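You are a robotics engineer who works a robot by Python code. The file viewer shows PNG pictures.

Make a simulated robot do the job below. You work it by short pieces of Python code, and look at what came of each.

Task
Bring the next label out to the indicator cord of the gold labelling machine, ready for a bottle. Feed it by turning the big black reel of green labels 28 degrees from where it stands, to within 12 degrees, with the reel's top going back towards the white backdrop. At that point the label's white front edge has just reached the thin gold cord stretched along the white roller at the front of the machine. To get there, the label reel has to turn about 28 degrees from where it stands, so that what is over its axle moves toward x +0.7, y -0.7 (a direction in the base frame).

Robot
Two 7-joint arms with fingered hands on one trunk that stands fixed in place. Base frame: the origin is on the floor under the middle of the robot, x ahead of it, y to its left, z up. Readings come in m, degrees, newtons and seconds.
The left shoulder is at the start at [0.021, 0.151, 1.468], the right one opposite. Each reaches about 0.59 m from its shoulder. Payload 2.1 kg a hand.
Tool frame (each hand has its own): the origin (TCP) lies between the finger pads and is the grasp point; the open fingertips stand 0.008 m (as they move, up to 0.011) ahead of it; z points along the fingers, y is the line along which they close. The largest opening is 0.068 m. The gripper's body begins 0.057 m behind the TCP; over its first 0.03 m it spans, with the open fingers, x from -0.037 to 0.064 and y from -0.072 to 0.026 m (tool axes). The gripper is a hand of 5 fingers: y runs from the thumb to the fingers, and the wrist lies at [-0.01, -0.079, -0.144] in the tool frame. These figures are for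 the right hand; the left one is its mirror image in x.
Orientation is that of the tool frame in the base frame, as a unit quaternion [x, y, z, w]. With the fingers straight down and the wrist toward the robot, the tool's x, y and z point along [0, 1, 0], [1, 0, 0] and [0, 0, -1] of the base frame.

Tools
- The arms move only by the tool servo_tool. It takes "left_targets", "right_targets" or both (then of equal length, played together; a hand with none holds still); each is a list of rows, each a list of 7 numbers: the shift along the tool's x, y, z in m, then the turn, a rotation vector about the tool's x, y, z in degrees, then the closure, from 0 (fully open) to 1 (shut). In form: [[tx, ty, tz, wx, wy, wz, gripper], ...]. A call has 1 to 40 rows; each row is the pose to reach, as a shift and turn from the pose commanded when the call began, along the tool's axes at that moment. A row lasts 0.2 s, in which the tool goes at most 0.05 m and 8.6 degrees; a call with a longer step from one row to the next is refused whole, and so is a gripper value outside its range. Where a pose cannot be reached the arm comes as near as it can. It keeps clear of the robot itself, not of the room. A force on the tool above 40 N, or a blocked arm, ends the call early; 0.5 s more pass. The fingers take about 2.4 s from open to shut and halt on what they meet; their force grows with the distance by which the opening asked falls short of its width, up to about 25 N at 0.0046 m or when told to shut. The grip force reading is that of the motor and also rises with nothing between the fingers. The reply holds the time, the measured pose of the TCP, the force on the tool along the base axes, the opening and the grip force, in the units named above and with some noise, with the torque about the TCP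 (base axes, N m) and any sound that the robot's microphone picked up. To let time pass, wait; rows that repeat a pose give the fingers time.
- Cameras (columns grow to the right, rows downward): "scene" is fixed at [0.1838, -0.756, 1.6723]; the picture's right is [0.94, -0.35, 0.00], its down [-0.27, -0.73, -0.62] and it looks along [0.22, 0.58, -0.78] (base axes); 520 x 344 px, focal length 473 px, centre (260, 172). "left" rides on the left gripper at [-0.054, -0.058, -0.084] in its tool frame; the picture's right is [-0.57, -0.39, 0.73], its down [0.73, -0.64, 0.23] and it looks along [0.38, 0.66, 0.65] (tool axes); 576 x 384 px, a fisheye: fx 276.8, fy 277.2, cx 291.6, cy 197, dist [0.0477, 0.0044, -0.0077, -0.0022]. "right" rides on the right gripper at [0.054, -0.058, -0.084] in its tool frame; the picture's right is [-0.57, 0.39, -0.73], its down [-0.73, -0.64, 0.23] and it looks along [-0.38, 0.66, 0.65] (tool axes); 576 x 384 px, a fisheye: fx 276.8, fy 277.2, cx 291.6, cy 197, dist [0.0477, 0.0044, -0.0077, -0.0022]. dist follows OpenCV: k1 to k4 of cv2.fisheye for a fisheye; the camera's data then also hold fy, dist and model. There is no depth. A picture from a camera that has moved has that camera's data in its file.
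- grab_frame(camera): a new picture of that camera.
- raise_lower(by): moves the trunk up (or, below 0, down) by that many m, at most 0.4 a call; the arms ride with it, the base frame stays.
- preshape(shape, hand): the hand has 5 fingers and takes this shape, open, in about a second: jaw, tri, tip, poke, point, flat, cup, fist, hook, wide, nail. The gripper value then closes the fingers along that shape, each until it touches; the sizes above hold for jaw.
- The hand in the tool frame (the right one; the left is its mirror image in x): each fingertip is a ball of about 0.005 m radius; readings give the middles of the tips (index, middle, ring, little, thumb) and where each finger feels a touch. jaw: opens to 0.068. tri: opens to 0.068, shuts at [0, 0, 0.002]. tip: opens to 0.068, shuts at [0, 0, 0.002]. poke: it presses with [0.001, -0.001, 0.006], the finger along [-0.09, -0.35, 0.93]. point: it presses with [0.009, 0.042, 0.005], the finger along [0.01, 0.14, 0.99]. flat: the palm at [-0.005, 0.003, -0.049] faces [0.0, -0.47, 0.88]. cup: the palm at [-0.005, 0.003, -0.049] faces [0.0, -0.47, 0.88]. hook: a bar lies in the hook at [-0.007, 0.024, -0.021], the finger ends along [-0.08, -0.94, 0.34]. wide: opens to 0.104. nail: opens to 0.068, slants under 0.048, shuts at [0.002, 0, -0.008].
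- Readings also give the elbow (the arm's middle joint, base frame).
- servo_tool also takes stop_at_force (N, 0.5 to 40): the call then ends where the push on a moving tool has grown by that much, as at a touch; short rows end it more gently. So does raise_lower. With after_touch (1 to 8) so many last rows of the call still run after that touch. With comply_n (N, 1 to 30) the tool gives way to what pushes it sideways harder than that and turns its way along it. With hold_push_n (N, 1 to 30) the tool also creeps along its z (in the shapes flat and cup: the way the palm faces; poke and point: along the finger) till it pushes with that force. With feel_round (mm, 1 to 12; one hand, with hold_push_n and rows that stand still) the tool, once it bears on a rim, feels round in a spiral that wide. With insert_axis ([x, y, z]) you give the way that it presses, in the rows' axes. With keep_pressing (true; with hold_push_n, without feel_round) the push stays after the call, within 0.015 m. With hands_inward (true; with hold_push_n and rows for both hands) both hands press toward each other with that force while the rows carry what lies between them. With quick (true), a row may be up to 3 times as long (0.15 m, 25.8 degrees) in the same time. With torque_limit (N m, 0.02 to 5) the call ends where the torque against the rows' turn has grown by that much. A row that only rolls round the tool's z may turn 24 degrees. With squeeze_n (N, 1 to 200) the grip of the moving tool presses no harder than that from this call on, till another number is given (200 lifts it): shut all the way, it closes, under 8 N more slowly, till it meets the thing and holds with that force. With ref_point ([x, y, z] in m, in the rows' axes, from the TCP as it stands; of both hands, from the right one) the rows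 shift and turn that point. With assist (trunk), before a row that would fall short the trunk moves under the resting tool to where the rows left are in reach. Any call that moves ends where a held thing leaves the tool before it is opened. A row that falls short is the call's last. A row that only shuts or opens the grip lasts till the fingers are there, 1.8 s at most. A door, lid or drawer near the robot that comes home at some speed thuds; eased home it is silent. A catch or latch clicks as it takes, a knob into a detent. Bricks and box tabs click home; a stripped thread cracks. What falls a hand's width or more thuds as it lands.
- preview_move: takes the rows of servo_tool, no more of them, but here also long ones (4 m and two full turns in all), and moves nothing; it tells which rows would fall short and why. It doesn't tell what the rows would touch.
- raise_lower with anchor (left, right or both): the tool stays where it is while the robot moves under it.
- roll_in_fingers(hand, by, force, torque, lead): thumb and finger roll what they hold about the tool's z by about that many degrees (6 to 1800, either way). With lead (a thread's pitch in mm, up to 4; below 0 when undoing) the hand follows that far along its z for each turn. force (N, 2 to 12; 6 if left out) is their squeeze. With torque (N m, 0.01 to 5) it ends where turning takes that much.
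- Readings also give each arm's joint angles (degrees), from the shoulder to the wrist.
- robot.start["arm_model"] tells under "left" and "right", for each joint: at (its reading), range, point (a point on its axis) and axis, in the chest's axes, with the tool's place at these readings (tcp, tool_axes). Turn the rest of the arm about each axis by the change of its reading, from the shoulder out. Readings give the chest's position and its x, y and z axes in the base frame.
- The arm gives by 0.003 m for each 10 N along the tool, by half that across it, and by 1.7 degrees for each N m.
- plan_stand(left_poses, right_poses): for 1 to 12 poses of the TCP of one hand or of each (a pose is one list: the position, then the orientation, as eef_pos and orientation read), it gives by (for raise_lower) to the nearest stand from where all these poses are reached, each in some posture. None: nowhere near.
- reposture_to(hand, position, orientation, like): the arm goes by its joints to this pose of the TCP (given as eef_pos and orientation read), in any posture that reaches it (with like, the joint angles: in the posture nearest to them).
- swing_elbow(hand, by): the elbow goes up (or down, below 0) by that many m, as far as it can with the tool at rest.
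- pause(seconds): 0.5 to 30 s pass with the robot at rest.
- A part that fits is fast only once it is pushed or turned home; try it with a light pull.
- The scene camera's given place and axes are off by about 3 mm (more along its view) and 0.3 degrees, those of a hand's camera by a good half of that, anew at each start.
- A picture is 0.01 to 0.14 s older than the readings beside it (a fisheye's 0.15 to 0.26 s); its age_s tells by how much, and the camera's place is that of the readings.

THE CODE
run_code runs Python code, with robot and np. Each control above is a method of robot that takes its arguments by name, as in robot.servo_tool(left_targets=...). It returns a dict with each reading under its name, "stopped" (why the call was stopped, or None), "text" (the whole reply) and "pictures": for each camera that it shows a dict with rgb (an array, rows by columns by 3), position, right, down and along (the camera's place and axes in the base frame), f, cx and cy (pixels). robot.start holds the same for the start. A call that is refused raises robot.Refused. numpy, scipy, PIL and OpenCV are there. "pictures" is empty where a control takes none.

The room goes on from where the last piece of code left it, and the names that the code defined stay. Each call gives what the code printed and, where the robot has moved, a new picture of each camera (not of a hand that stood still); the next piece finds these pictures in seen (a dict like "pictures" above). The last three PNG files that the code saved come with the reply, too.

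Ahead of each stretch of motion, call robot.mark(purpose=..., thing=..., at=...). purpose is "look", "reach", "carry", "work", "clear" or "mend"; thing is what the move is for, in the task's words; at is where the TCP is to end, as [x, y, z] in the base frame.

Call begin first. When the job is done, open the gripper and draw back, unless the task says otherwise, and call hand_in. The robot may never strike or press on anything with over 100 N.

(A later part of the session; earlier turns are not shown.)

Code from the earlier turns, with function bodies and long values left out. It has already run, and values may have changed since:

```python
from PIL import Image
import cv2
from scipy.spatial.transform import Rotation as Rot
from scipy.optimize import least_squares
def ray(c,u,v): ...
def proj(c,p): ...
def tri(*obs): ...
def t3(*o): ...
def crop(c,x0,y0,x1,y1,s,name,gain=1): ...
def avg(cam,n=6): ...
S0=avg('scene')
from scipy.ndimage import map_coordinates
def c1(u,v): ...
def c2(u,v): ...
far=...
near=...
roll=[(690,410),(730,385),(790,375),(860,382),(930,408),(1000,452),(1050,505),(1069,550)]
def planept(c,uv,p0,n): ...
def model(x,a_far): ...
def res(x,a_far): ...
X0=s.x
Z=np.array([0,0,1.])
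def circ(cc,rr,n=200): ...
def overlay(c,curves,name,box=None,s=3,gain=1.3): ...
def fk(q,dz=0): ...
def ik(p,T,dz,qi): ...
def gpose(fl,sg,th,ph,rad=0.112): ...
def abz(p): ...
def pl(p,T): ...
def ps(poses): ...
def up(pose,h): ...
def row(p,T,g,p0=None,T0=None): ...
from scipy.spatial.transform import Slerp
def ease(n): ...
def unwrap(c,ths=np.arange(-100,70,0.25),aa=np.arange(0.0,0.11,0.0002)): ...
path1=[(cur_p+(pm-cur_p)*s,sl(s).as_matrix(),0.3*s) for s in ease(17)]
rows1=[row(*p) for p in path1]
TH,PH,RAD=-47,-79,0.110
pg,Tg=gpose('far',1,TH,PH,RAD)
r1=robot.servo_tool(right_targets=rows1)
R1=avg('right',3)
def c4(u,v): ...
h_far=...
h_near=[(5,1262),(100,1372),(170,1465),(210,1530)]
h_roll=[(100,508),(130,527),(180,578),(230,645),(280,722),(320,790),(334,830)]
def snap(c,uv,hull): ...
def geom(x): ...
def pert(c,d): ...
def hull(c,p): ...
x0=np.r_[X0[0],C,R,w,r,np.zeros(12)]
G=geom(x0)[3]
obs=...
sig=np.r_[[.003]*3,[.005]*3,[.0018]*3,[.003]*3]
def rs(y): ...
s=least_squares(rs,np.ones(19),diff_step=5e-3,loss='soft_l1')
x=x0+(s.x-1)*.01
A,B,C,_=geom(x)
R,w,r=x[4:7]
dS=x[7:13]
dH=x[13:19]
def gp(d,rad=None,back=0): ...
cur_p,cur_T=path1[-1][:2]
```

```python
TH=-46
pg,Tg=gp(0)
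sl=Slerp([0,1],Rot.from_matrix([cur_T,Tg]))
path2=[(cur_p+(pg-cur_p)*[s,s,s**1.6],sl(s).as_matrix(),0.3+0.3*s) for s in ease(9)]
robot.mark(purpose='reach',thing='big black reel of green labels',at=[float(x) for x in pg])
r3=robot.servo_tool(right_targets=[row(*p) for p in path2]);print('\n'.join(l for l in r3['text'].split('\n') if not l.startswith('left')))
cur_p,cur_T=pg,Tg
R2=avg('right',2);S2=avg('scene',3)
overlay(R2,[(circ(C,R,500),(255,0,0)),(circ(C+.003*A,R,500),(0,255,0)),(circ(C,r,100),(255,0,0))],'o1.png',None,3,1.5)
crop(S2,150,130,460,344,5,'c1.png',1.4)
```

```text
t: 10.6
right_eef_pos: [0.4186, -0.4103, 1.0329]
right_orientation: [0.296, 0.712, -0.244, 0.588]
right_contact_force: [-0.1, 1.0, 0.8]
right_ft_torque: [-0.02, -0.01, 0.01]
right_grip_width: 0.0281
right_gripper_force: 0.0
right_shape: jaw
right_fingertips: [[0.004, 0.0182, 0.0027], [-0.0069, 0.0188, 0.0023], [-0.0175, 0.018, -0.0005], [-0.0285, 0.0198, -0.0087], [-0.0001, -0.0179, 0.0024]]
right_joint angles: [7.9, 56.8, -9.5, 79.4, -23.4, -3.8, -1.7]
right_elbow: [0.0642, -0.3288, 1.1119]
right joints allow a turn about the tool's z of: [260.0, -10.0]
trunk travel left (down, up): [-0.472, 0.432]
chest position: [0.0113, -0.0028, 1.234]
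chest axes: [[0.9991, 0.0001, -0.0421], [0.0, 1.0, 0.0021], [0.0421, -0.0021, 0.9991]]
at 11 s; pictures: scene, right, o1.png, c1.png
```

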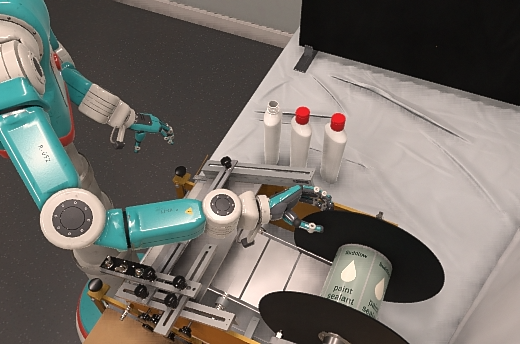

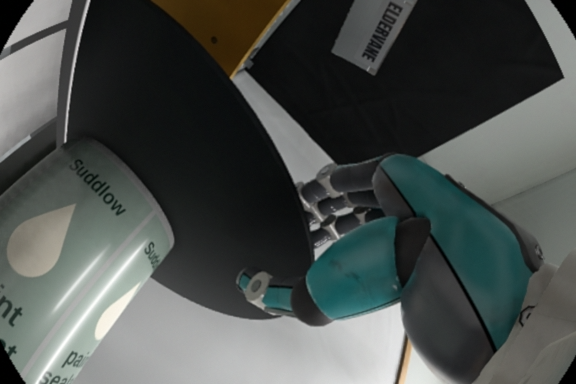

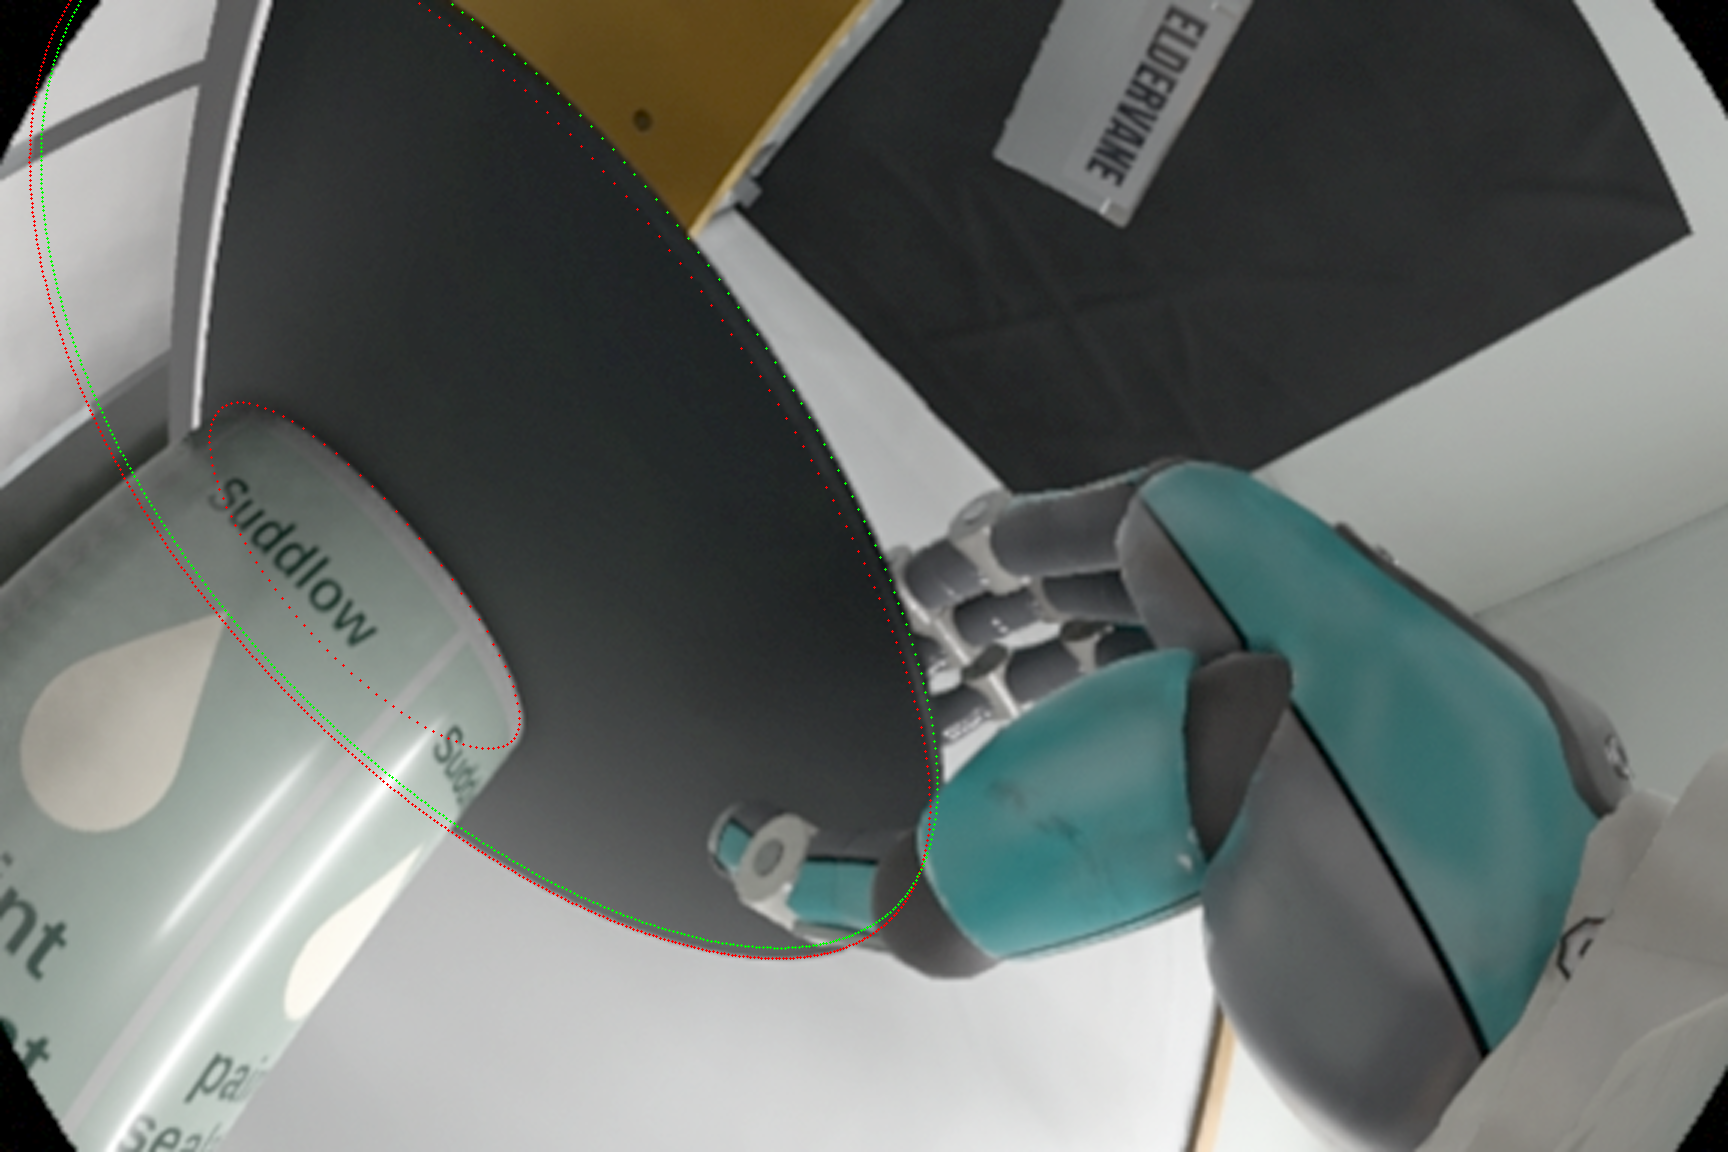

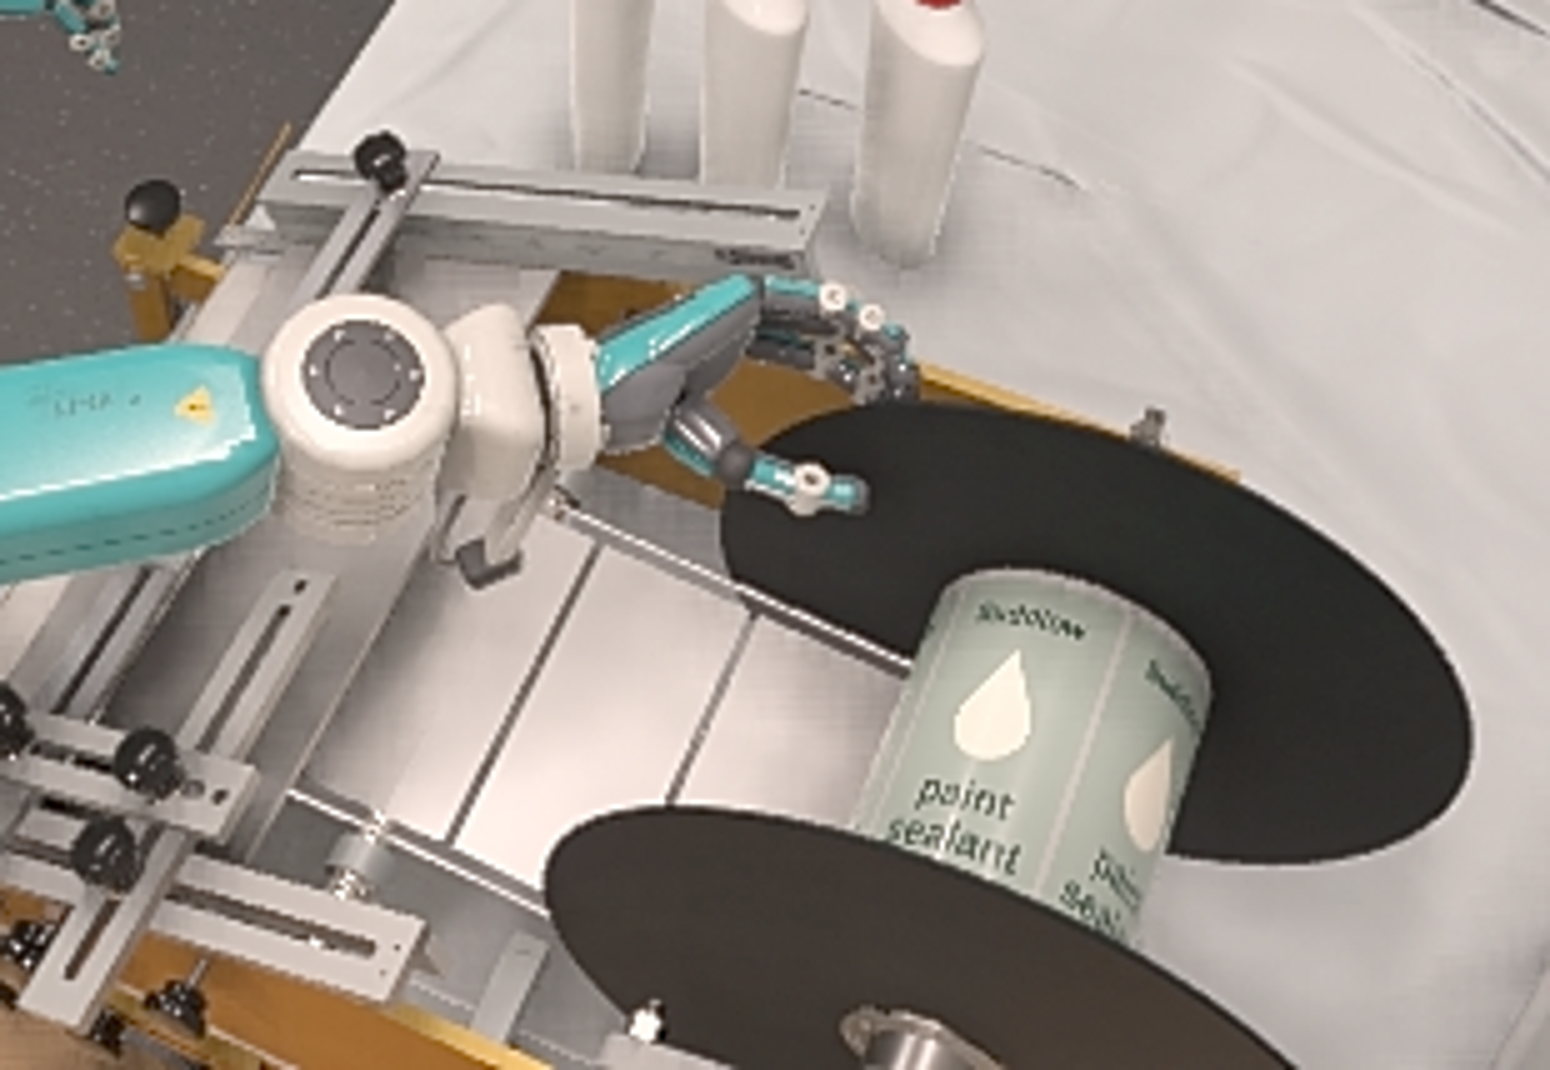

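```python
def show(r_): print('\n'.join(l for l in r_['text'].split('\n') if not l.startswith(('left','chest','trunk'))))
off=0.001*A
r4=robot.servo_tool(right_targets=[row(pg+off,Tg,g) for g in (0.7,0.8,0.9,1,1)],squeeze_n=14);show(r4)
cur_p=pg+off
```

```text
t: 13.6
right_eef_pos: [0.4209, -0.4114, 1.0326]
right_orientation: [0.296, 0.713, -0.244, 0.587]
right_contact_force: [0.3, -1.2, 0.4]
right_mean force: [-0.42, -0.32, 0.11]
right_ft_torque: [-0.02, 0.04, 0.03]
right_grip_width: 0.0038
right_gripper_force: 14.1
right_shape: jaw
right_fingertips: [[0.0024, 0.0032, 0.0012], [-0.0071, 0.0038, 0.0018], [-0.0182, 0.0039, -0.0013], [-0.029, 0.0009, -0.0085], [-0.0004, -0.0057, 0.0006]]
right_touch: [[0.0007, 0.0007, 0.0005], [-0.006, 0.0011, 0.0024], [-0.0178, 0.0016, -0.0013], -, [-0.0005, -0.0015, 0.0009]]
right_joint angles: [8.3, 57.0, -10.0, 79.5, -23.2, -4.2, -1.6]
right_elbow: [0.0656, -0.3332, 1.1113]
right joints allow a turn about the tool's z of: [260.0, -10.0]
at 14 s; pictures: scene, right
```

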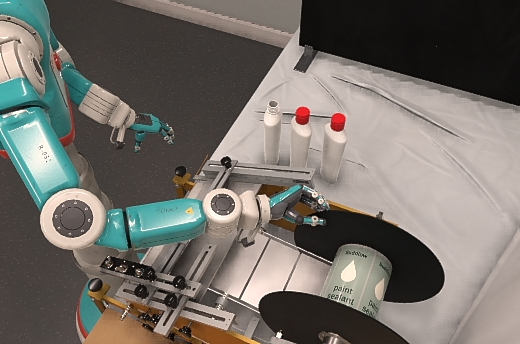

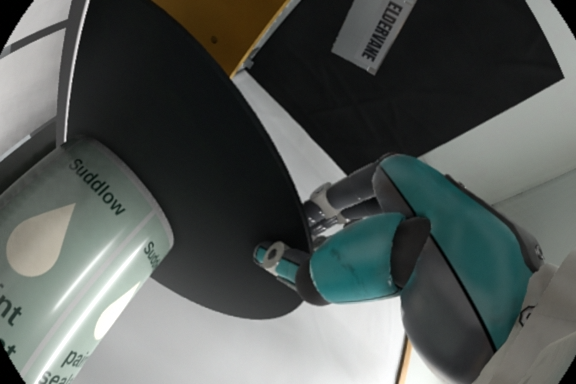

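```python
R3=avg('right',2)
path3=[(gp(28*s)[0]+off,gp(28*s)[1],1) for s in ease(16)]
rows3=[row(*p) for p in path3]
pv=robot.preview_move(right_targets=rows3)['text'];print(pv[:100])
assert pv.startswith('every row')
robot.mark(purpose='work',thing='big black reel of green labels',at=[float(x) for x in path3[-1][0]])
r5=robot.servo_tool(right_targets=rows3,stop_at_force=18);show(r5)
if not r5['stopped']: cur_p,cur_T=path3[-1][:2]
S3=avg('scene',4)
Image.fromarray(np.vstack([unwrap(pert(S0,dS)),unwrap(pert(S3,dS))])).save('u1.png')
```

```text
every row is in reach
right fingertips at the last pose, as now bent (base frame): [[0.453, -0.44, 1
t: 17.1
right_eef_pos: [0.4513, -0.4429, 1.0609]
right_orientation: [0.343, 0.835, -0.168, 0.397]
right_contact_force: [-3.1, -1.8, 0.7]
right_ft_torque: [0.02, 0.0, 0.01]
right_grip_width: 0.0021
right_gripper_force: 14.3
right_shape: jaw
right_fingertips: [[0.0055, 0.0037, 0.0018], [-0.0071, 0.0038, 0.0018], [-0.0179, 0.0048, 0.0001], [-0.029, 0.0009, -0.0085], [0.0003, -0.0043, 0.0012]]
right_touch: [[0.0061, 0.0014, 0.0024], [-0.0069, 0.0012, 0.0021], [-0.0186, 0.0007, 0.0001], -, [0.0007, -0.002, 0.0008]]
right_joint angles: [103.0, 60.4, -140.2, 48.8, 13.9, 18.9, 35.4]
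right_elbow: [0.1541, -0.3305, 1.2364]
right joints allow a turn about the tool's z of: [10.0, -20.0]
at 17 s; pictures: scene, right, u1.png
```

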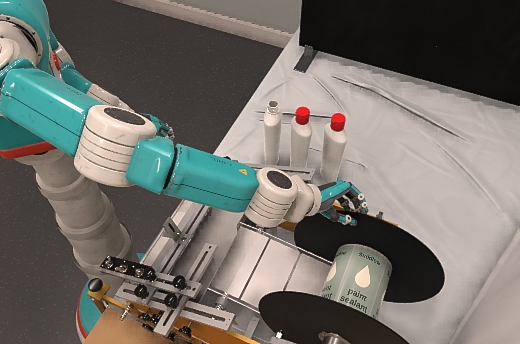

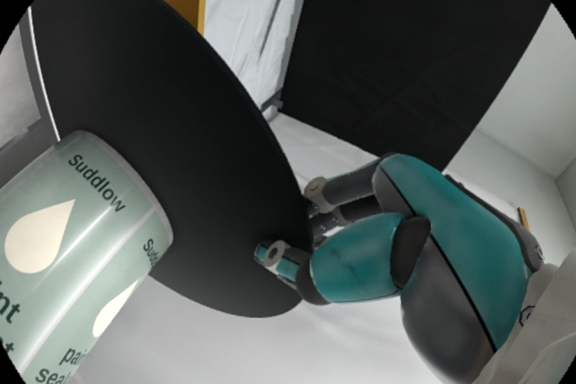

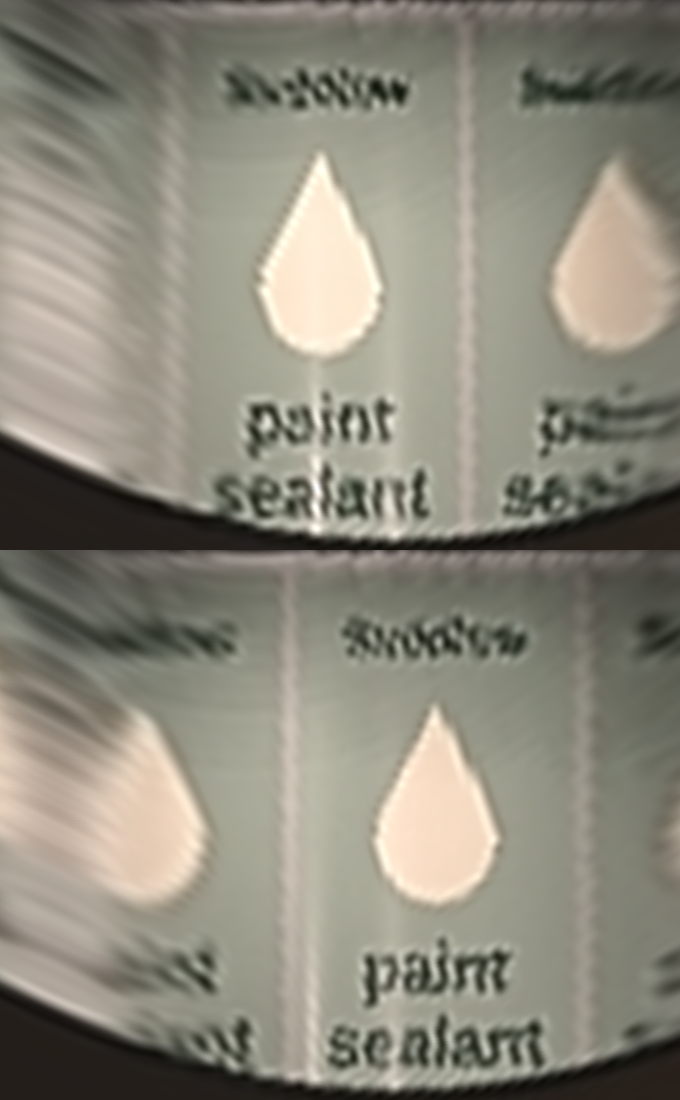

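```python
pe=cur_p-0.13*cur_T[:,2]
back=[row(cur_p+(pe-cur_p)*s,cur_T,0.55*(1-(i+1)/9)) for i,s in enumerate(ease(9))]
rows4=[row(cur_p,cur_T,0.55)]+back
pv=robot.preview_move(right_targets=rows4)['text'];print(pv[:200])
assert pv.startswith('every row')
robot.mark(purpose='clear',thing='big black reel of green labels',at=[float(x) for x in pe])
r6=robot.servo_tool(right_targets=rows4);show(r6)
cur_p=pe
S4=avg('scene',6)
U0,U4=unwrap(pert(S0,dS)),unwrap(pert(S4,dS))
def dropang(U,x0,x1):
    a=U[230:340,x0:x1].astype(float);m=(a[...,0]-a[...,1]>8)&(a[...,0]>215);return -100+0.25*(x0+np.nonzero(m)[1].mean())
print(dropang(U0,240,400),dropang(U4,350,520))
Image.fromarray(np.vstack([U0,U4])).save('u1.png')
Image.fromarray(np.hstack([cv2.resize(c['rgb'][160:320,110:340],None,fx=4,fy=4,interpolation=cv2.INTER_CUBIC) for c in(S0,S4)])).save('cmp.png')
```

```text
every row is in reach
right fingertips at the last pose, as now bent (base frame): [[0.381, -0.367, 1.138], [0.387, -0.372, 1.148], [0.391, -0.376, 1.157], [0.389, -0.378, 1.171], [0.378, -0.374, 1.14
t: 20.5
right_eef_pos: [0.379, -0.3705, 1.1429]
right_orientation: [0.344, 0.834, -0.167, 0.397]
right_contact_force: [0.5, -0.7, 0.7]
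right_ft_torque: [0.01, 0.02, 0.0]
right_grip_width: 0.0634
right_gripper_force: 0.0
right_shape: jaw
right_fingertips: [[0.0034, 0.0378, 0.0019], [-0.0082, 0.0369, 0.0022], [-0.019, 0.039, 0.0001], [-0.0285, 0.0358, -0.0116], [0.0003, -0.0395, 0.0009]]
right_joint angles: [144.4, 93.7, -137.1, 105.3, -111.1, 38.2, 138.4]
right_elbow: [0.0431, -0.3685, 1.2275]
right joints allow a turn about the tool's z of: [20.0, -240.0]
-19.981879758726393 8.987780772686435
at 20 s; pictures: scene, right, u1.png, cmp.png
```

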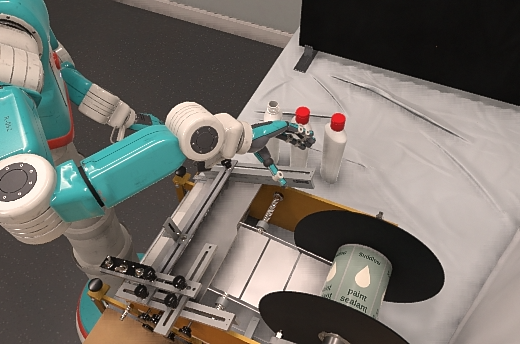

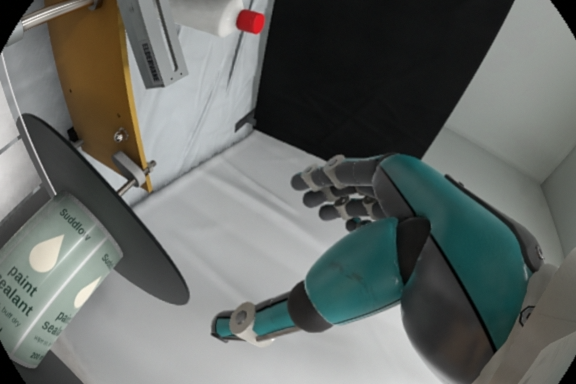

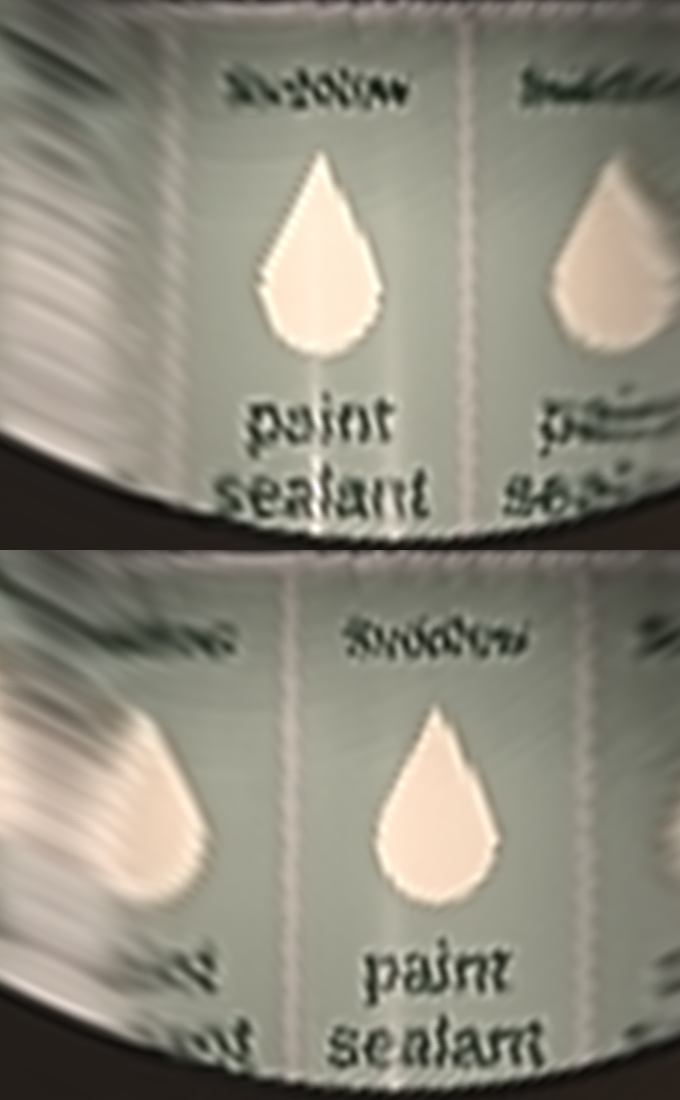

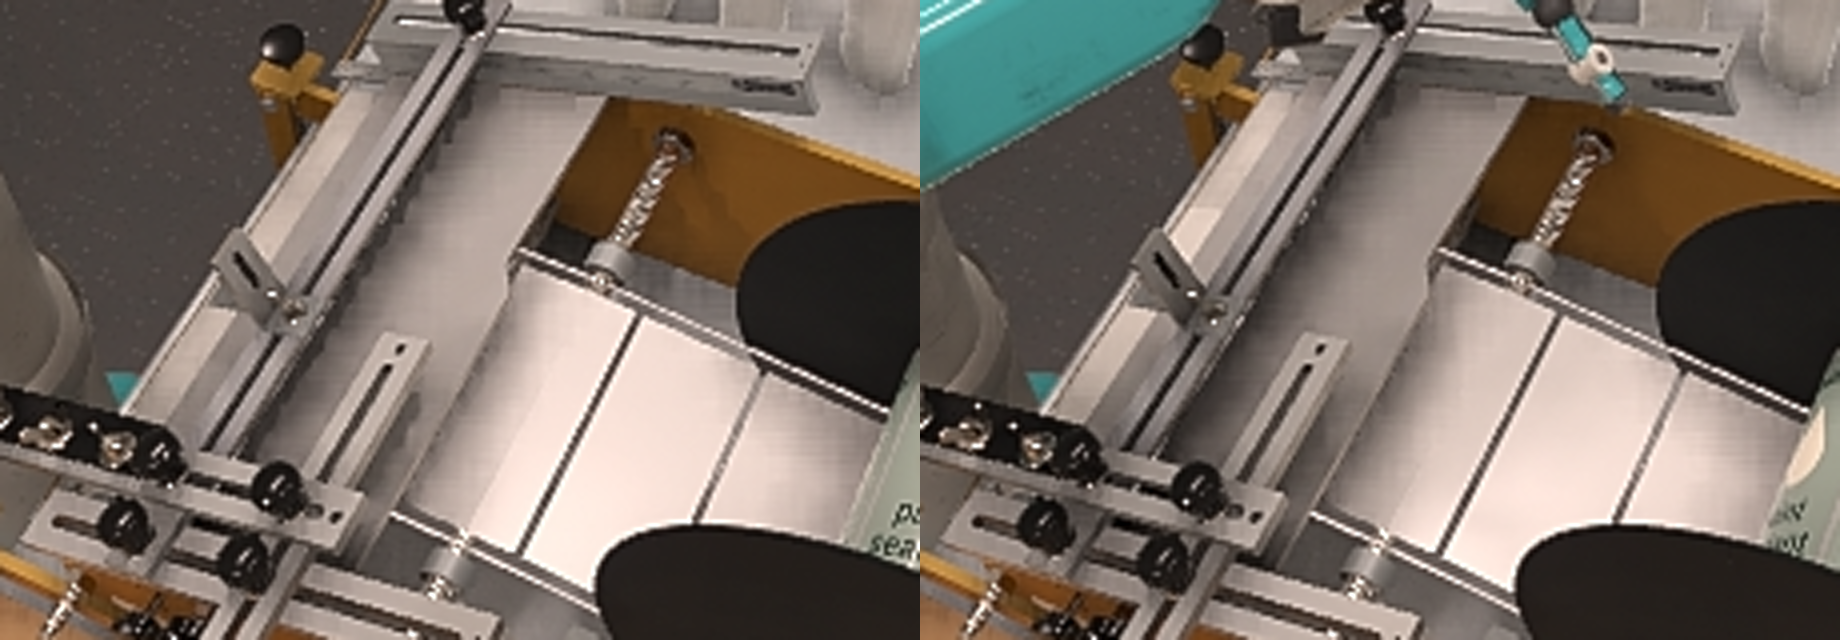

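Request:
hand_in()

```text
Handed in.
```

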